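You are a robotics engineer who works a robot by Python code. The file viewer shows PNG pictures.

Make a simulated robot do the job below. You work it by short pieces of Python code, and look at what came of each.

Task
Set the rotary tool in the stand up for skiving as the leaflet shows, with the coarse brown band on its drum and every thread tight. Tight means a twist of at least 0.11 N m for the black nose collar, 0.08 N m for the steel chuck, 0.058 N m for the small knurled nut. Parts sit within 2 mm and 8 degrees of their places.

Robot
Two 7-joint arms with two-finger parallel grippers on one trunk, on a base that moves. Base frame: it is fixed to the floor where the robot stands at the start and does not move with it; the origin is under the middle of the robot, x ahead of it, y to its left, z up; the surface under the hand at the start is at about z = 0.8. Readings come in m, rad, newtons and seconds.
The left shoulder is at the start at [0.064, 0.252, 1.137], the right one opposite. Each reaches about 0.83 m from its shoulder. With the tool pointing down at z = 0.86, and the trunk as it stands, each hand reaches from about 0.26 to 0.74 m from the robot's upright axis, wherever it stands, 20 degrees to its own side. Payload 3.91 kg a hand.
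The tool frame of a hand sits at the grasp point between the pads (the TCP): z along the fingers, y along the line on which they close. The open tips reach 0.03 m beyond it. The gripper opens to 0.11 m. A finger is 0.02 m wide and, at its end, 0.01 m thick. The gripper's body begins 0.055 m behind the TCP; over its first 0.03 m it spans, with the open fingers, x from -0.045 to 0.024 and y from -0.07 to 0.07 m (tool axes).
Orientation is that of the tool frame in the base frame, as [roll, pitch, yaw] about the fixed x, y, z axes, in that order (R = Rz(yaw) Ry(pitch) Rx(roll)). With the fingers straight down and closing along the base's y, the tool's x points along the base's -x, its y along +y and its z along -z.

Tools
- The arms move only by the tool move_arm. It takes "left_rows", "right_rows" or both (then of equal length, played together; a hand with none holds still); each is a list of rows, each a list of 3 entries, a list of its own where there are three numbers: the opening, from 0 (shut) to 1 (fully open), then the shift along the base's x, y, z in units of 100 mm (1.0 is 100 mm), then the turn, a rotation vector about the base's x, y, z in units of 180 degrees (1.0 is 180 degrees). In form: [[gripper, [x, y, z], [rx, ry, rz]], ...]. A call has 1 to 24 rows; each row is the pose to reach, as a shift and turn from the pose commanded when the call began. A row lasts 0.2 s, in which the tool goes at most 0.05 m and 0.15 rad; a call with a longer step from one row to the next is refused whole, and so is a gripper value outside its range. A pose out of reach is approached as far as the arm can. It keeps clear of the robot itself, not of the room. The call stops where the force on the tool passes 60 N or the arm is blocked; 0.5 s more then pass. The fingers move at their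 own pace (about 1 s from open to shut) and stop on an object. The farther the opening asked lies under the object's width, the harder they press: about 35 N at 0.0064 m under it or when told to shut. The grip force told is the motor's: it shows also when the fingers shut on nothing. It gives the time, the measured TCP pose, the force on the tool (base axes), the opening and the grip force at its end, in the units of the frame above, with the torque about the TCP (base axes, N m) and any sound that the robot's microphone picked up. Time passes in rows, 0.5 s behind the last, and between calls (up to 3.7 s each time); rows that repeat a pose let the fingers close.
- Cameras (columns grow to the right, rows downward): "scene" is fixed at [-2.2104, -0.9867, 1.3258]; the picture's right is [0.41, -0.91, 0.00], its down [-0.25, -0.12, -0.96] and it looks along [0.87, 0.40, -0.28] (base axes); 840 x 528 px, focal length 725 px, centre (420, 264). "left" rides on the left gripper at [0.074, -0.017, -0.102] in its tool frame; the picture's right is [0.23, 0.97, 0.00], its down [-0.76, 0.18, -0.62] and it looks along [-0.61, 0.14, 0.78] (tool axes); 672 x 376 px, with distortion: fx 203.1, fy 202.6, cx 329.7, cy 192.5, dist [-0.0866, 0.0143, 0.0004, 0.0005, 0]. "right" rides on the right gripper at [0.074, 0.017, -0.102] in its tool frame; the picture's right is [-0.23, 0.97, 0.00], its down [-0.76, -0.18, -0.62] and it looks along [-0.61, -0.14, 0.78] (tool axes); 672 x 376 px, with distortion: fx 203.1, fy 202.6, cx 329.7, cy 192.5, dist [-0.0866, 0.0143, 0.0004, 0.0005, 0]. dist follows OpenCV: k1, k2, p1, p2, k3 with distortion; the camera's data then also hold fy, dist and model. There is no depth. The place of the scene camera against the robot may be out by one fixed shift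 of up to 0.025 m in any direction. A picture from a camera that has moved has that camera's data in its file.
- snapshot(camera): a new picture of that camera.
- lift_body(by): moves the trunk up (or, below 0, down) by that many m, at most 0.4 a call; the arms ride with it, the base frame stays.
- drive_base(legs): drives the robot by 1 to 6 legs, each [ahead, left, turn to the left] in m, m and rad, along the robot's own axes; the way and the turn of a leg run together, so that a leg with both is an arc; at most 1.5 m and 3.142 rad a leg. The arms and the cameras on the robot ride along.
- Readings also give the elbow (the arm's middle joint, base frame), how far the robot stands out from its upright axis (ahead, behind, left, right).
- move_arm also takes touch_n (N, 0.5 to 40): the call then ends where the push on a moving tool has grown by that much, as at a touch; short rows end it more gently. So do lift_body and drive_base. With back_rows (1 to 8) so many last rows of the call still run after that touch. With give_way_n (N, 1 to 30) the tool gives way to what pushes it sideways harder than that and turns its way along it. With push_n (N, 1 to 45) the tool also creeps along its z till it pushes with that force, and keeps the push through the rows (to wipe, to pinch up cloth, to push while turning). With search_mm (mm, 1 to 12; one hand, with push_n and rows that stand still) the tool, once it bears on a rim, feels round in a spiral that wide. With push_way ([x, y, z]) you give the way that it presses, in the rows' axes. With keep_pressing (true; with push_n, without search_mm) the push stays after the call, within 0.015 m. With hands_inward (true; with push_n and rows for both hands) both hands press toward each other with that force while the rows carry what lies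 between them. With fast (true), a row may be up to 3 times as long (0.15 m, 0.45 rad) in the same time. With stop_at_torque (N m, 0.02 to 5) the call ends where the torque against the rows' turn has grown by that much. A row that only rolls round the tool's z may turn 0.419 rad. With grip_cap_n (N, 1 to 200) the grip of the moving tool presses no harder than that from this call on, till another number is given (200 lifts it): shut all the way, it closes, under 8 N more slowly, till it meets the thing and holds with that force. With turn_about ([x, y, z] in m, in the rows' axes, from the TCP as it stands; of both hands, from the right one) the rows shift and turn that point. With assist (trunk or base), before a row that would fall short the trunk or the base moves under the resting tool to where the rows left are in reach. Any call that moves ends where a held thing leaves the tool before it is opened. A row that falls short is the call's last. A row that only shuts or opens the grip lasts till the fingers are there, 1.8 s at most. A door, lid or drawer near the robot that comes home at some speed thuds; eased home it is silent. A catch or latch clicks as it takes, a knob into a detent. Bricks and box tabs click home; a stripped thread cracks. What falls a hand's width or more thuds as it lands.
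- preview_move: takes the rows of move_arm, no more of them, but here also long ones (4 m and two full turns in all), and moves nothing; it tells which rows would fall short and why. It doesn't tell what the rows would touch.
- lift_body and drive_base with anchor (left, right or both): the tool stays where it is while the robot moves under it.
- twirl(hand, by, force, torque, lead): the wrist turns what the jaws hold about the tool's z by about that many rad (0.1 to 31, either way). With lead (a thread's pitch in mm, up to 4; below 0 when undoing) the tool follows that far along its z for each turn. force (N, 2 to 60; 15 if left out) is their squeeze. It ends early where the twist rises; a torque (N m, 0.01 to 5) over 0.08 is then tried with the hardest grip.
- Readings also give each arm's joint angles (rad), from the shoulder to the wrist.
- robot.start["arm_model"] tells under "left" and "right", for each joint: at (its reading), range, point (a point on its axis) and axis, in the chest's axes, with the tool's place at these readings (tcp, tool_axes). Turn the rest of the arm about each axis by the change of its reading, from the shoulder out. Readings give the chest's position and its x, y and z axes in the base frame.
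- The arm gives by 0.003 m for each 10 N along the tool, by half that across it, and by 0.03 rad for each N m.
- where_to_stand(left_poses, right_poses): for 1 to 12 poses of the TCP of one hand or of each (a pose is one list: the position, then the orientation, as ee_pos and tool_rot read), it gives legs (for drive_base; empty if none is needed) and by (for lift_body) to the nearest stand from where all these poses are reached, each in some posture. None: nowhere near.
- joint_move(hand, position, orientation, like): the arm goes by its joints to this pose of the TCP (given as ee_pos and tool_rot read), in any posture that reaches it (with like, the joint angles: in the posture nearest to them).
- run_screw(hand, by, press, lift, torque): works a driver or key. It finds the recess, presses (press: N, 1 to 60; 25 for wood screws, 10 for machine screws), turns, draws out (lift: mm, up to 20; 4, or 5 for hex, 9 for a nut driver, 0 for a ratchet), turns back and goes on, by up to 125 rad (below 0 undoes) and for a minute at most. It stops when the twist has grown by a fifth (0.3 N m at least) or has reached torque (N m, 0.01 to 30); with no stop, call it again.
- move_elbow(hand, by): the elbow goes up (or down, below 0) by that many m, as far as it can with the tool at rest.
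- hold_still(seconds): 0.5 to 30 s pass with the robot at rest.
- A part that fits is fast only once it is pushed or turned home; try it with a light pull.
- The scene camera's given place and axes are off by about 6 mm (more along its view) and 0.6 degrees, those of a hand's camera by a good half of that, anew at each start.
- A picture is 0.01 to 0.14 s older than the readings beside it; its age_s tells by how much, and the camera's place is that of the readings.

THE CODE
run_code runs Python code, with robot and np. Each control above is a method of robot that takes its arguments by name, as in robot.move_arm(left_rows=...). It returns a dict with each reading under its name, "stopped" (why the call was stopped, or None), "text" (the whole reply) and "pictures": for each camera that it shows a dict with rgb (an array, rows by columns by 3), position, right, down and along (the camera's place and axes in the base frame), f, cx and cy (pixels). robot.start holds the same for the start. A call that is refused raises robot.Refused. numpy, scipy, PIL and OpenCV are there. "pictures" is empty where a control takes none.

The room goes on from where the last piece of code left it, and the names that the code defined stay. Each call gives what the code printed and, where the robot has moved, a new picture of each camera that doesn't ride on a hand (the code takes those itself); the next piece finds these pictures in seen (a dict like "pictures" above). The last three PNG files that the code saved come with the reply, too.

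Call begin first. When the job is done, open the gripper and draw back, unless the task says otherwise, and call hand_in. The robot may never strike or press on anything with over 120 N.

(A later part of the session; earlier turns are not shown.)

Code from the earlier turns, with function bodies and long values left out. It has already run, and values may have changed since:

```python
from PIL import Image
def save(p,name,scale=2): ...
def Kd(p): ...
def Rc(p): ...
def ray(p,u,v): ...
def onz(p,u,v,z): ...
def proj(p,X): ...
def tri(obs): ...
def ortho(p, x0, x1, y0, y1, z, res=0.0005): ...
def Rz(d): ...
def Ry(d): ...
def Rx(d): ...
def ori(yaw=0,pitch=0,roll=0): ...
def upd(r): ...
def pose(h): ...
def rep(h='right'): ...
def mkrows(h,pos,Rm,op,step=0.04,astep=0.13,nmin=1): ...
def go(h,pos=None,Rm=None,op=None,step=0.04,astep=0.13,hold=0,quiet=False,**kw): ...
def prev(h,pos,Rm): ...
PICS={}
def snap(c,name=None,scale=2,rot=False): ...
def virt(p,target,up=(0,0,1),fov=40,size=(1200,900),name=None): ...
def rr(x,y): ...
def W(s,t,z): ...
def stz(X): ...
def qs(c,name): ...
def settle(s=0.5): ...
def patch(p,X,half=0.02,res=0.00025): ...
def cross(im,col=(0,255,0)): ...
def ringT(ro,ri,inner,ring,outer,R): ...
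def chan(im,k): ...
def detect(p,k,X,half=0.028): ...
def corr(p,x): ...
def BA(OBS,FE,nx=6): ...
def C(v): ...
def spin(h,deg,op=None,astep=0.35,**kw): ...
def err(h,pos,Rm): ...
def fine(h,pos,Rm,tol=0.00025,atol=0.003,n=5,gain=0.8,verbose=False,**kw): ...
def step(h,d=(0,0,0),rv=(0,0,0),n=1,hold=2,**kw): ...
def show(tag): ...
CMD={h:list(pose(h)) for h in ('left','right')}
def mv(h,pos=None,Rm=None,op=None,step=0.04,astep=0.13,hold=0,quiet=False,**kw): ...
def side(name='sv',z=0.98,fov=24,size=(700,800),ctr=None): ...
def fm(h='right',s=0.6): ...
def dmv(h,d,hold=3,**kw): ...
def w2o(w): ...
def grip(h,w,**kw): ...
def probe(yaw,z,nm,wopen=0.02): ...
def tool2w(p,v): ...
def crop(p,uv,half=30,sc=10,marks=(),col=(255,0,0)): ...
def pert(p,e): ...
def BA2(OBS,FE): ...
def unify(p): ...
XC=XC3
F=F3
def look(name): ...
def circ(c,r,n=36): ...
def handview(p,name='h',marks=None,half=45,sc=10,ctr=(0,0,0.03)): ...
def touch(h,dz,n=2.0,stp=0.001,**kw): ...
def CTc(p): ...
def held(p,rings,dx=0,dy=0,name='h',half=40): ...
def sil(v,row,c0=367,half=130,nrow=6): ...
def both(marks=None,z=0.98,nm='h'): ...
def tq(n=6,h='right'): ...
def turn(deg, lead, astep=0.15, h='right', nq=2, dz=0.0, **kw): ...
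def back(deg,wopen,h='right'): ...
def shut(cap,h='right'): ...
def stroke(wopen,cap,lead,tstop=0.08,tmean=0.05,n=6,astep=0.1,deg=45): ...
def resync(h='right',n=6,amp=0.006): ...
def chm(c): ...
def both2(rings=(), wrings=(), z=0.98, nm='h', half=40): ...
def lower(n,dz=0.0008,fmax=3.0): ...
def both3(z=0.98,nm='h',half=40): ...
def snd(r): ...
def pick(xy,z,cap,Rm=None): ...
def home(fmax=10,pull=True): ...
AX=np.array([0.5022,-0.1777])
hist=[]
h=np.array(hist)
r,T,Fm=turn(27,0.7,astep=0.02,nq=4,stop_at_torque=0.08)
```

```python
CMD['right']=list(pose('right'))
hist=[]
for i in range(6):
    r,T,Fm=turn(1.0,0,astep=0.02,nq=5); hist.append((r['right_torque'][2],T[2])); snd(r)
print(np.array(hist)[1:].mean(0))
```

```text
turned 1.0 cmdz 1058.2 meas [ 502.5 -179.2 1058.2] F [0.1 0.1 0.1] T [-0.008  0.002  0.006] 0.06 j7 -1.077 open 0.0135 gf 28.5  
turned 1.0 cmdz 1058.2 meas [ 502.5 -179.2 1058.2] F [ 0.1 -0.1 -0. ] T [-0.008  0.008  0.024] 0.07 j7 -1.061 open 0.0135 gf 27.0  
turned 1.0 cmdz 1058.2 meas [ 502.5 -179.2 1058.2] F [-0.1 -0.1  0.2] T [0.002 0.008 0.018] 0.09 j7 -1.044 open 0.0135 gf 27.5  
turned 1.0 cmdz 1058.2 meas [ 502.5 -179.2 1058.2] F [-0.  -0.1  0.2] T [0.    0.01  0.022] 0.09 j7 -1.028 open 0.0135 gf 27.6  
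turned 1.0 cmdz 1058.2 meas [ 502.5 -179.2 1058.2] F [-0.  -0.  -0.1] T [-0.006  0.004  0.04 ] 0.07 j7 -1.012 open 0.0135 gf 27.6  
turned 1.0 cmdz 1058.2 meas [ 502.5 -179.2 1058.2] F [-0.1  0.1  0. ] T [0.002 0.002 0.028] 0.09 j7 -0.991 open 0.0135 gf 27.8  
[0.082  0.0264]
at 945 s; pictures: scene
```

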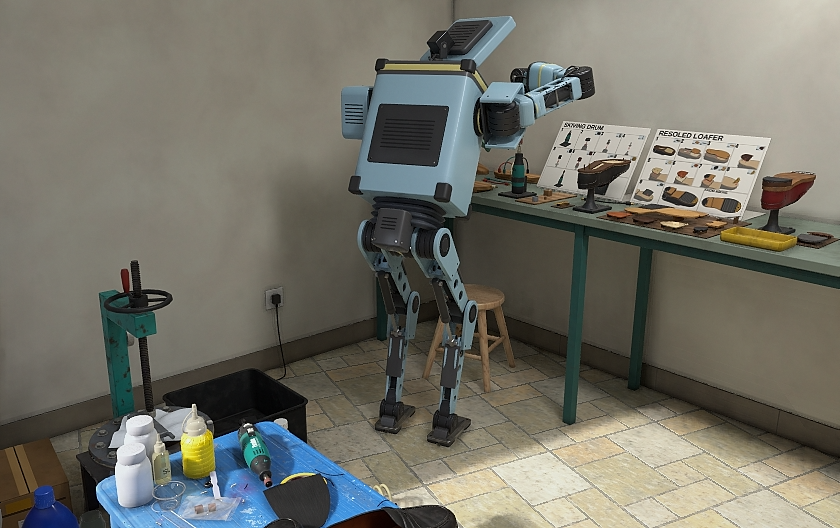

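```python
hist=[]
for i in range(7):
    r,T,Fm=turn(1.5,0,astep=0.03,nq=1); hist.append((r['right_torque'][2],T[2])); snd(r)
print(np.array(hist).mean(0))
print([settle(0.5)['right_torque'][2] for i in range(6)])
```

```text
turned 1.5 cmdz 1058.2 meas [ 502.5 -179.2 1058.2] F [-0.  -0.   0.1] T [ 0.02 -0.04  0.02] 0.06 j7 -0.967 open 0.0135 gf 27.8  
turned 1.5 cmdz 1058.2 meas [ 502.5 -179.3 1058.2] F [-0.1 -0.2  0. ] T [0.01 0.   0.04] 0.1 j7 -0.942 open 0.0135 gf 27.6  
turned 1.5 cmdz 1058.2 meas [ 502.4 -179.3 1058.2] F [-0.1 -0.  -0.1] T [ 0.   -0.05  0.01] 0.09 j7 -0.918 open 0.0135 gf 28.1  
turned 1.5 cmdz 1058.2 meas [ 502.4 -179.3 1058.2] F [ 0.  -0.1  0. ] T [0.01 0.03 0.02] 0.08 j7 -0.894 open 0.0135 gf 27.8  
turned 1.5 cmdz 1058.2 meas [ 502.4 -179.3 1058.2] F [-0.2 -0.4  0.2] T [ 0.06 -0.02  0.01] 0.07 j7 -0.867 open 0.0135 gf 28.3  
turned 1.5 cmdz 1058.2 meas [ 502.4 -179.3 1058.2] F [ 0.3 -0.3  0. ] T [0.   0.   0.09] 0.05 j7 -0.843 open 0.0135 gf 28.3  
turned 1.5 cmdz 1058.2 meas [ 502.4 -179.3 1058.2] F [ 0.2 -0.3 -0.1] T [-0.01  0.01  0.05] 0.05 j7 -0.813 open 0.0135 gf 27.6  
[0.0714 0.0343]
[0.01, 0.02, 0.04, -0.01, 0.02, 0.02]
at 954 s; pictures: scene
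```

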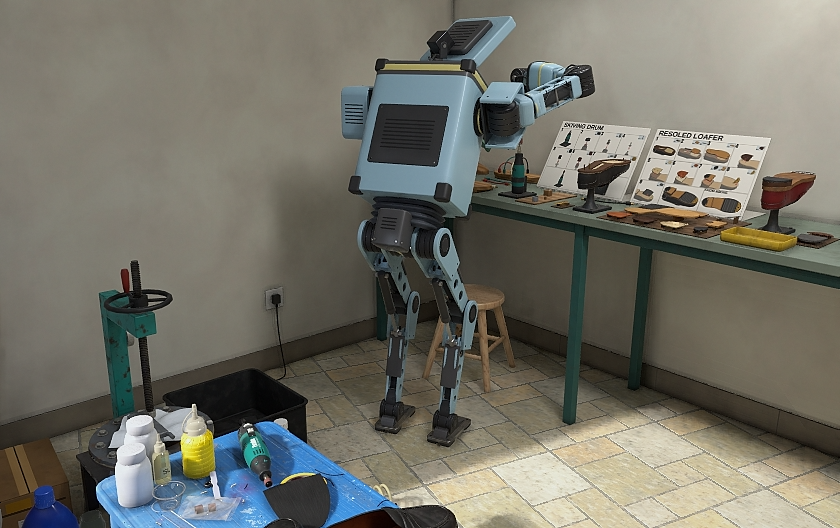

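```python
hist=[]
for i in range(12):
    r,T,Fm=turn(2.0,0.7,astep=0.02,nq=1); hist.append((r['right_torque'][2],T[2])); snd(r)
    if i>=3 and np.mean([h[0] for h in hist[-4:]])>0.10: break
h=np.array(hist); print(h.mean(0),h[-6:].mean(0))
```

```text
turned 2.0 cmdz 1058.2 meas [ 502.3 -179.3 1058.2] F [-0.1 -0.1  0. ] T [ 0.01 -0.02  0.03] 0.09 j7 -0.775 open 0.0135 gf 27.7  
turned 2.0 cmdz 1058.2 meas [ 502.3 -179.3 1058.2] F [ 0.  -0.2 -0.1] T [0.02 0.03 0.04] 0.07 j7 -0.742 open 0.0135 gf 28.1  
turned 2.0 cmdz 1058.2 meas [ 502.3 -179.4 1058.2] F [-0.3 -0.   0.3] T [ 0.   -0.02  0.04] 0.07 j7 -0.709 open 0.0135 gf 27.6  
turned 2.0 cmdz 1058.2 meas [ 502.3 -179.4 1058.2] F [-0.1 -0.2 -0.2] T [0.01 0.03 0.03] 0.1 j7 -0.675 open 0.0135 gf 28.2  
turned 2.0 cmdz 1058.2 meas [ 502.3 -179.4 1058.2] F [-0.3  0.2  0. ] T [0.01 0.05 0.03] 0.08 j7 -0.641 open 0.0135 gf 28.1  
turned 2.0 cmdz 1058.2 meas [ 502.3 -179.4 1058.2] F [-0.1  0.2  0.4] T [-0.01 -0.01  0.05] 0.07 j7 -0.607 open 0.0135 gf 27.8  
turned 2.0 cmdz 1058.2 meas [ 502.2 -179.4 1058.2] F [0.3 0.3 0.1] T [ 0.02 -0.02  0.04] 0.08 j7 -0.574 open 0.0135 gf 27.5  
turned 2.0 cmdz 1058.2 meas [ 502.2 -179.4 1058.2] F [-0.2  0.3  0.1] T [-0.02  0.    0.03] 0.11 j7 -0.539 open 0.0135 gf 27.7  
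turned 2.0 cmdz 1058.2 meas [ 502.2 -179.5 1058.2] F [0.3 0.3 0.3] T [ 0.02 -0.01  0.03] 0.1 j7 -0.503 open 0.0135 gf 27.8  
turned 2.0 cmdz 1058.2 meas [ 502.1 -179.5 1058.2] F [ 0.1 -0.2  0.1] T [0.01 0.   0.03] 0.08 j7 -0.469 open 0.0135 gf 28.0  
turned 2.0 cmdz 1058.2 meas [ 502.2 -179.5 1058.2] F [ 0.1 -0.2  0.1] T [-0.01  0.04  0.03] 0.14 j7 -0.436 open 0.0135 gf 27.9  
[0.09   0.0345] [0.0967 0.035 ]
at 966 s; pictures: scene
```

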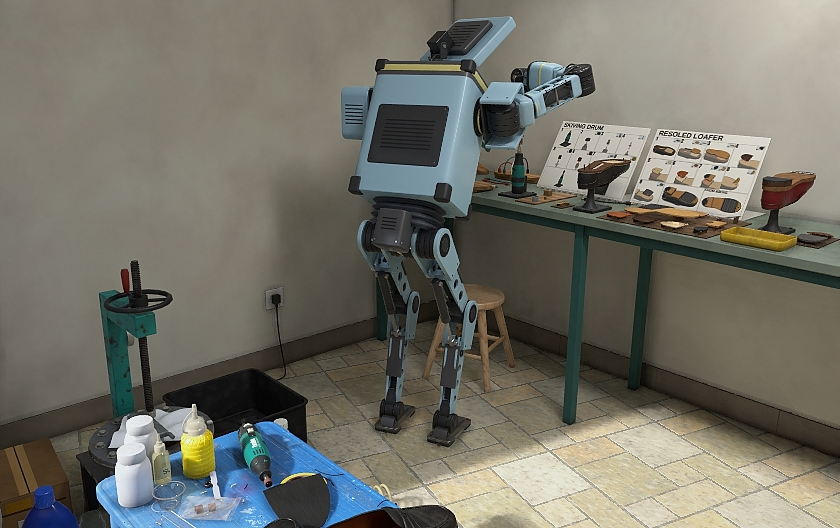

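```python
grip('right',0.04,grip_cap_n=200)
mv('right',[AX[0],AX[1],1.10],None,step=0.012,hold=1)
v=both3(z=1.0,nm='m')
mv('right',W(0.54,-0.10,1.10),ori(10),op=1.0)
mv('right',W(0.57,-0.125,0.97),ori(10),hold=2,step=0.03)
p=look('fin1')
a=virt(p,[AX[0],AX[1],0.99],fov=34,size=(800,1000))['rgb']
b=virt(corr(PICS['c1'],XC),onz(corr(PICS['c1'],XC),671-128,375-212,0.85),up=(0,0,1),fov=20,size=(800,1000))['rgb']
Image.fromarray(np.hstack([a,b])).save('h.png')
Image.fromarray(p['rgb'][::-1,::-1]).resize((1344,752),Image.LANCZOS).save('f.png')
```

```text
right t 968.0 p [ 0.5023 -0.1755  1.0986] rot [-3.136 -0.004  1.48 ] F [-0.5, -0.2, -0.1] T [0.03, 0.0, 0.01] open 0.0407 gf 0.1 stop None
right t 971.3 p [ 0.4526 -0.3111  1.0997] rot [-3.141  0.001 -2.962] F [0.3, 0.5, 1.0] T [-0.02, 0.0, 0.0] open 0.1099 gf 0.1 stop None
right t 972.9 p [ 0.4693 -0.3444  0.9699] rot [-3.141  0.002 -2.965] F [-0.3, 0.3, 0.3] T [-0.02, 0.04, 0.0] open 0.1099 gf 0.1 stop None
at 973 s; pictures: scene, m.png, h.png, f.png
```

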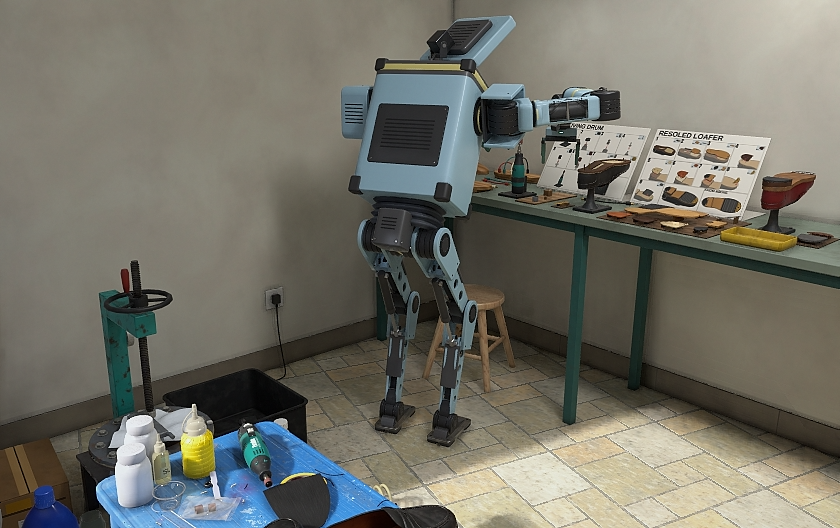

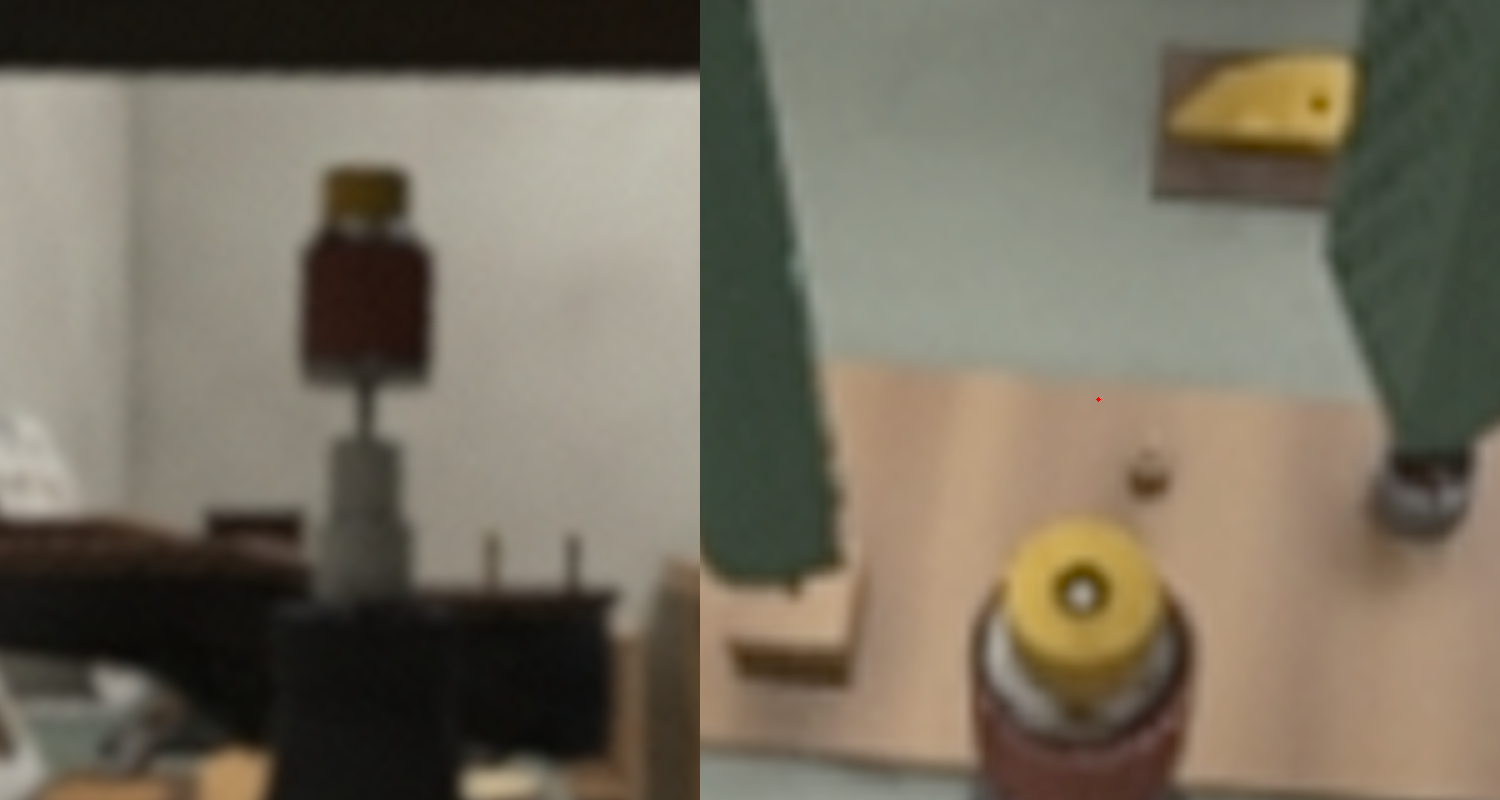

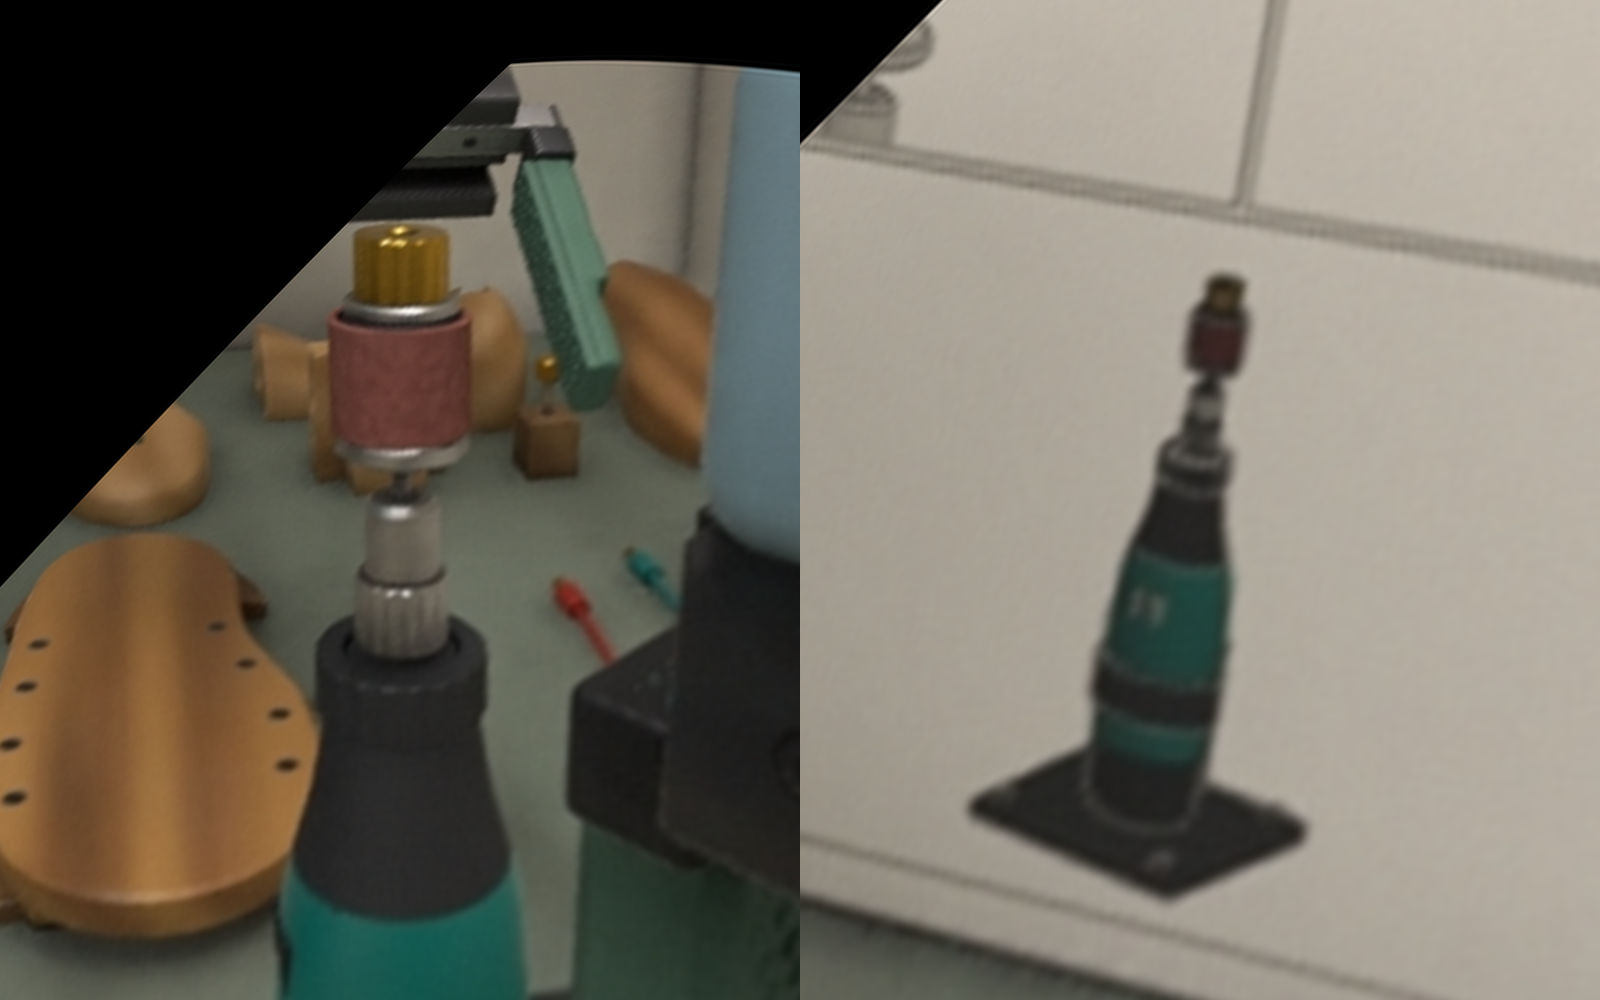

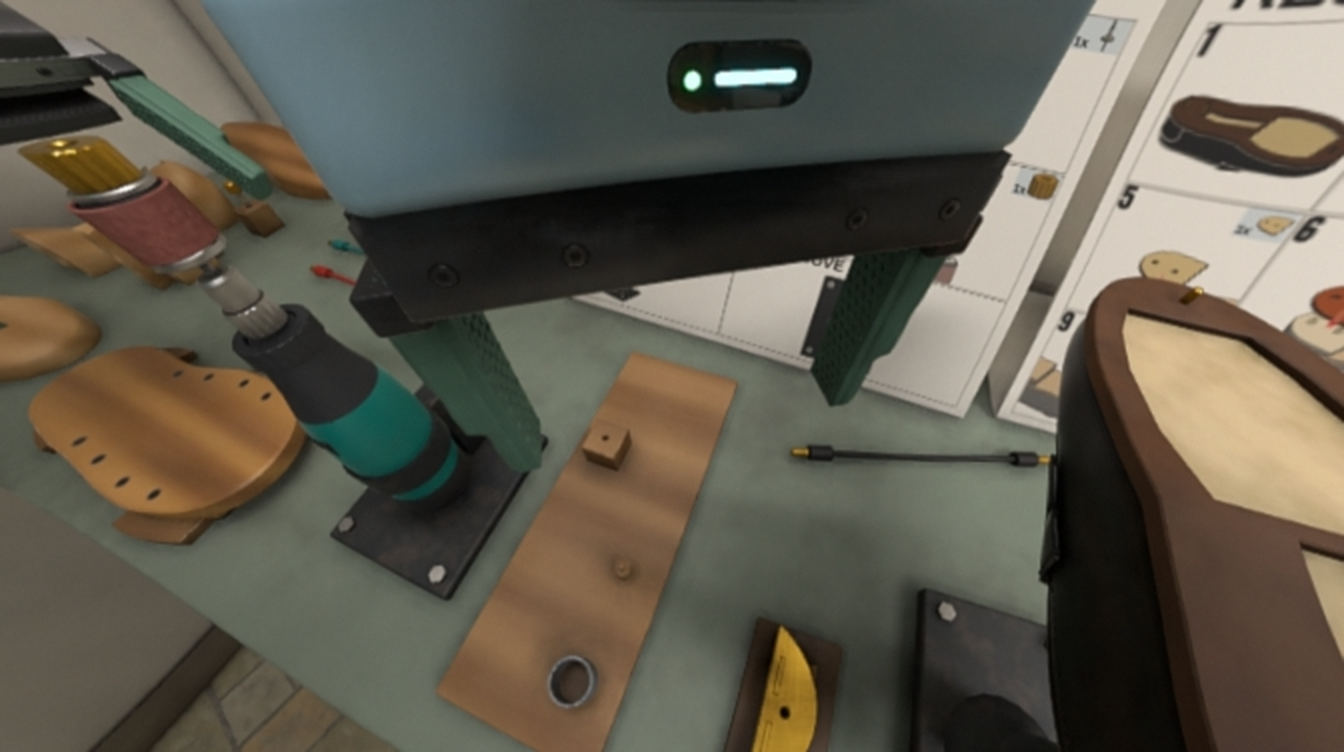

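```python
mv('right',W(0.55,-0.125,1.12),ori(0),step=0.03)
mv('right',[0.36,-0.36,1.17],ori(-10))
mv('left',W(0.50,0.28,1.12),ori(-114,30),op=1.0)
settle(2)
p=look('fin2')
Image.fromarray(p['rgb'][::-1,::-1]).resize((1344,752),Image.LANCZOS).save('f.png')
Y,sc=detect(p,'grey',F['grey']); print((Y-F['grey'])*1000,sc)
```

```text
right t 974.6 p [ 0.4521 -0.3374  1.1179] rot [-3.139  0.001 -3.14 ] F [-0.2, -0.3, 0.4] T [-0.01, 0.03, -0.01] open 0.1099 gf 0.1 stop None
right t 975.8 p [ 0.3604 -0.3598  1.1677] rot [-3.139 -0.003  2.965] F [-0.4, 0.4, 0.5] T [-0.02, 0.03, -0.01] open 0.1099 gf 0.2 stop None
left t 977.4 p [0.57  0.053 1.122] rot [3.139 0.524 1.155] F [0.8, -0.7, 1.0] T [-0.02, 0.01, -0.02] open 0.1098 gf 0.0 stop None
[-0.1851  1.0097  0.    ] 0.8055476
at 979 s; pictures: scene, f.png
```

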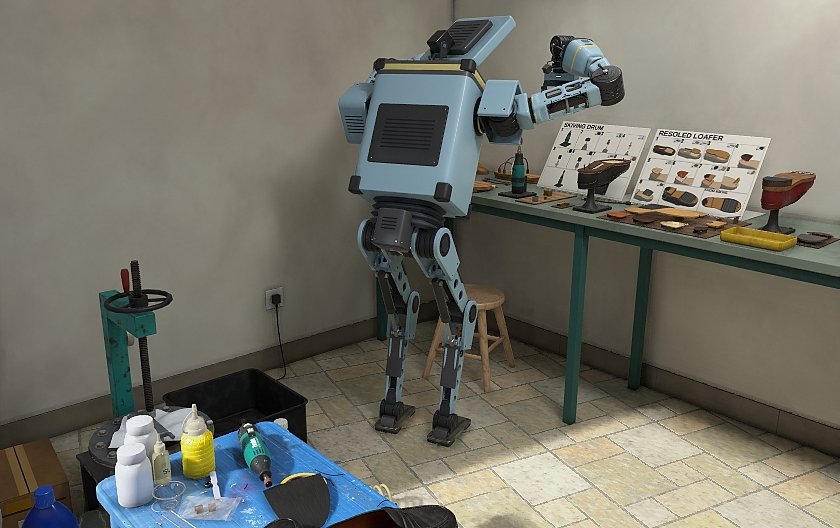

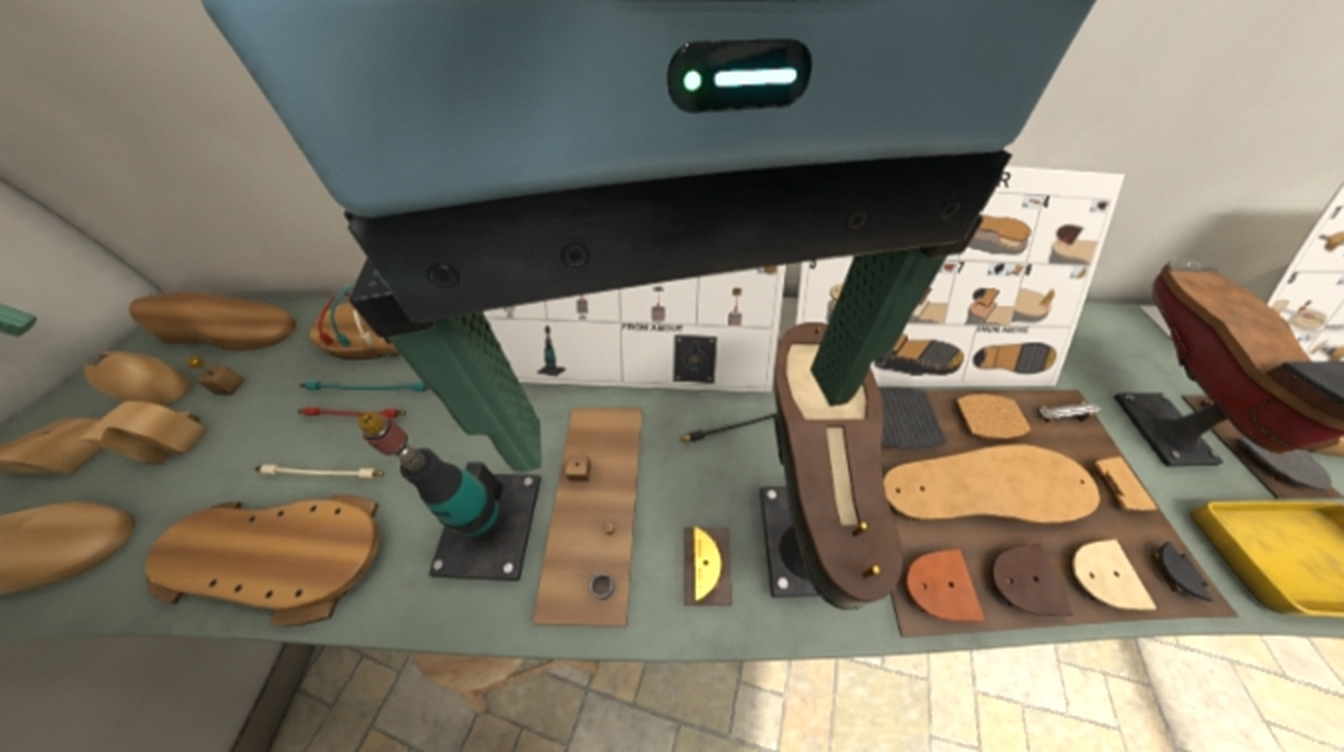

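Request:
hand_in()

```text
Handed in.
```

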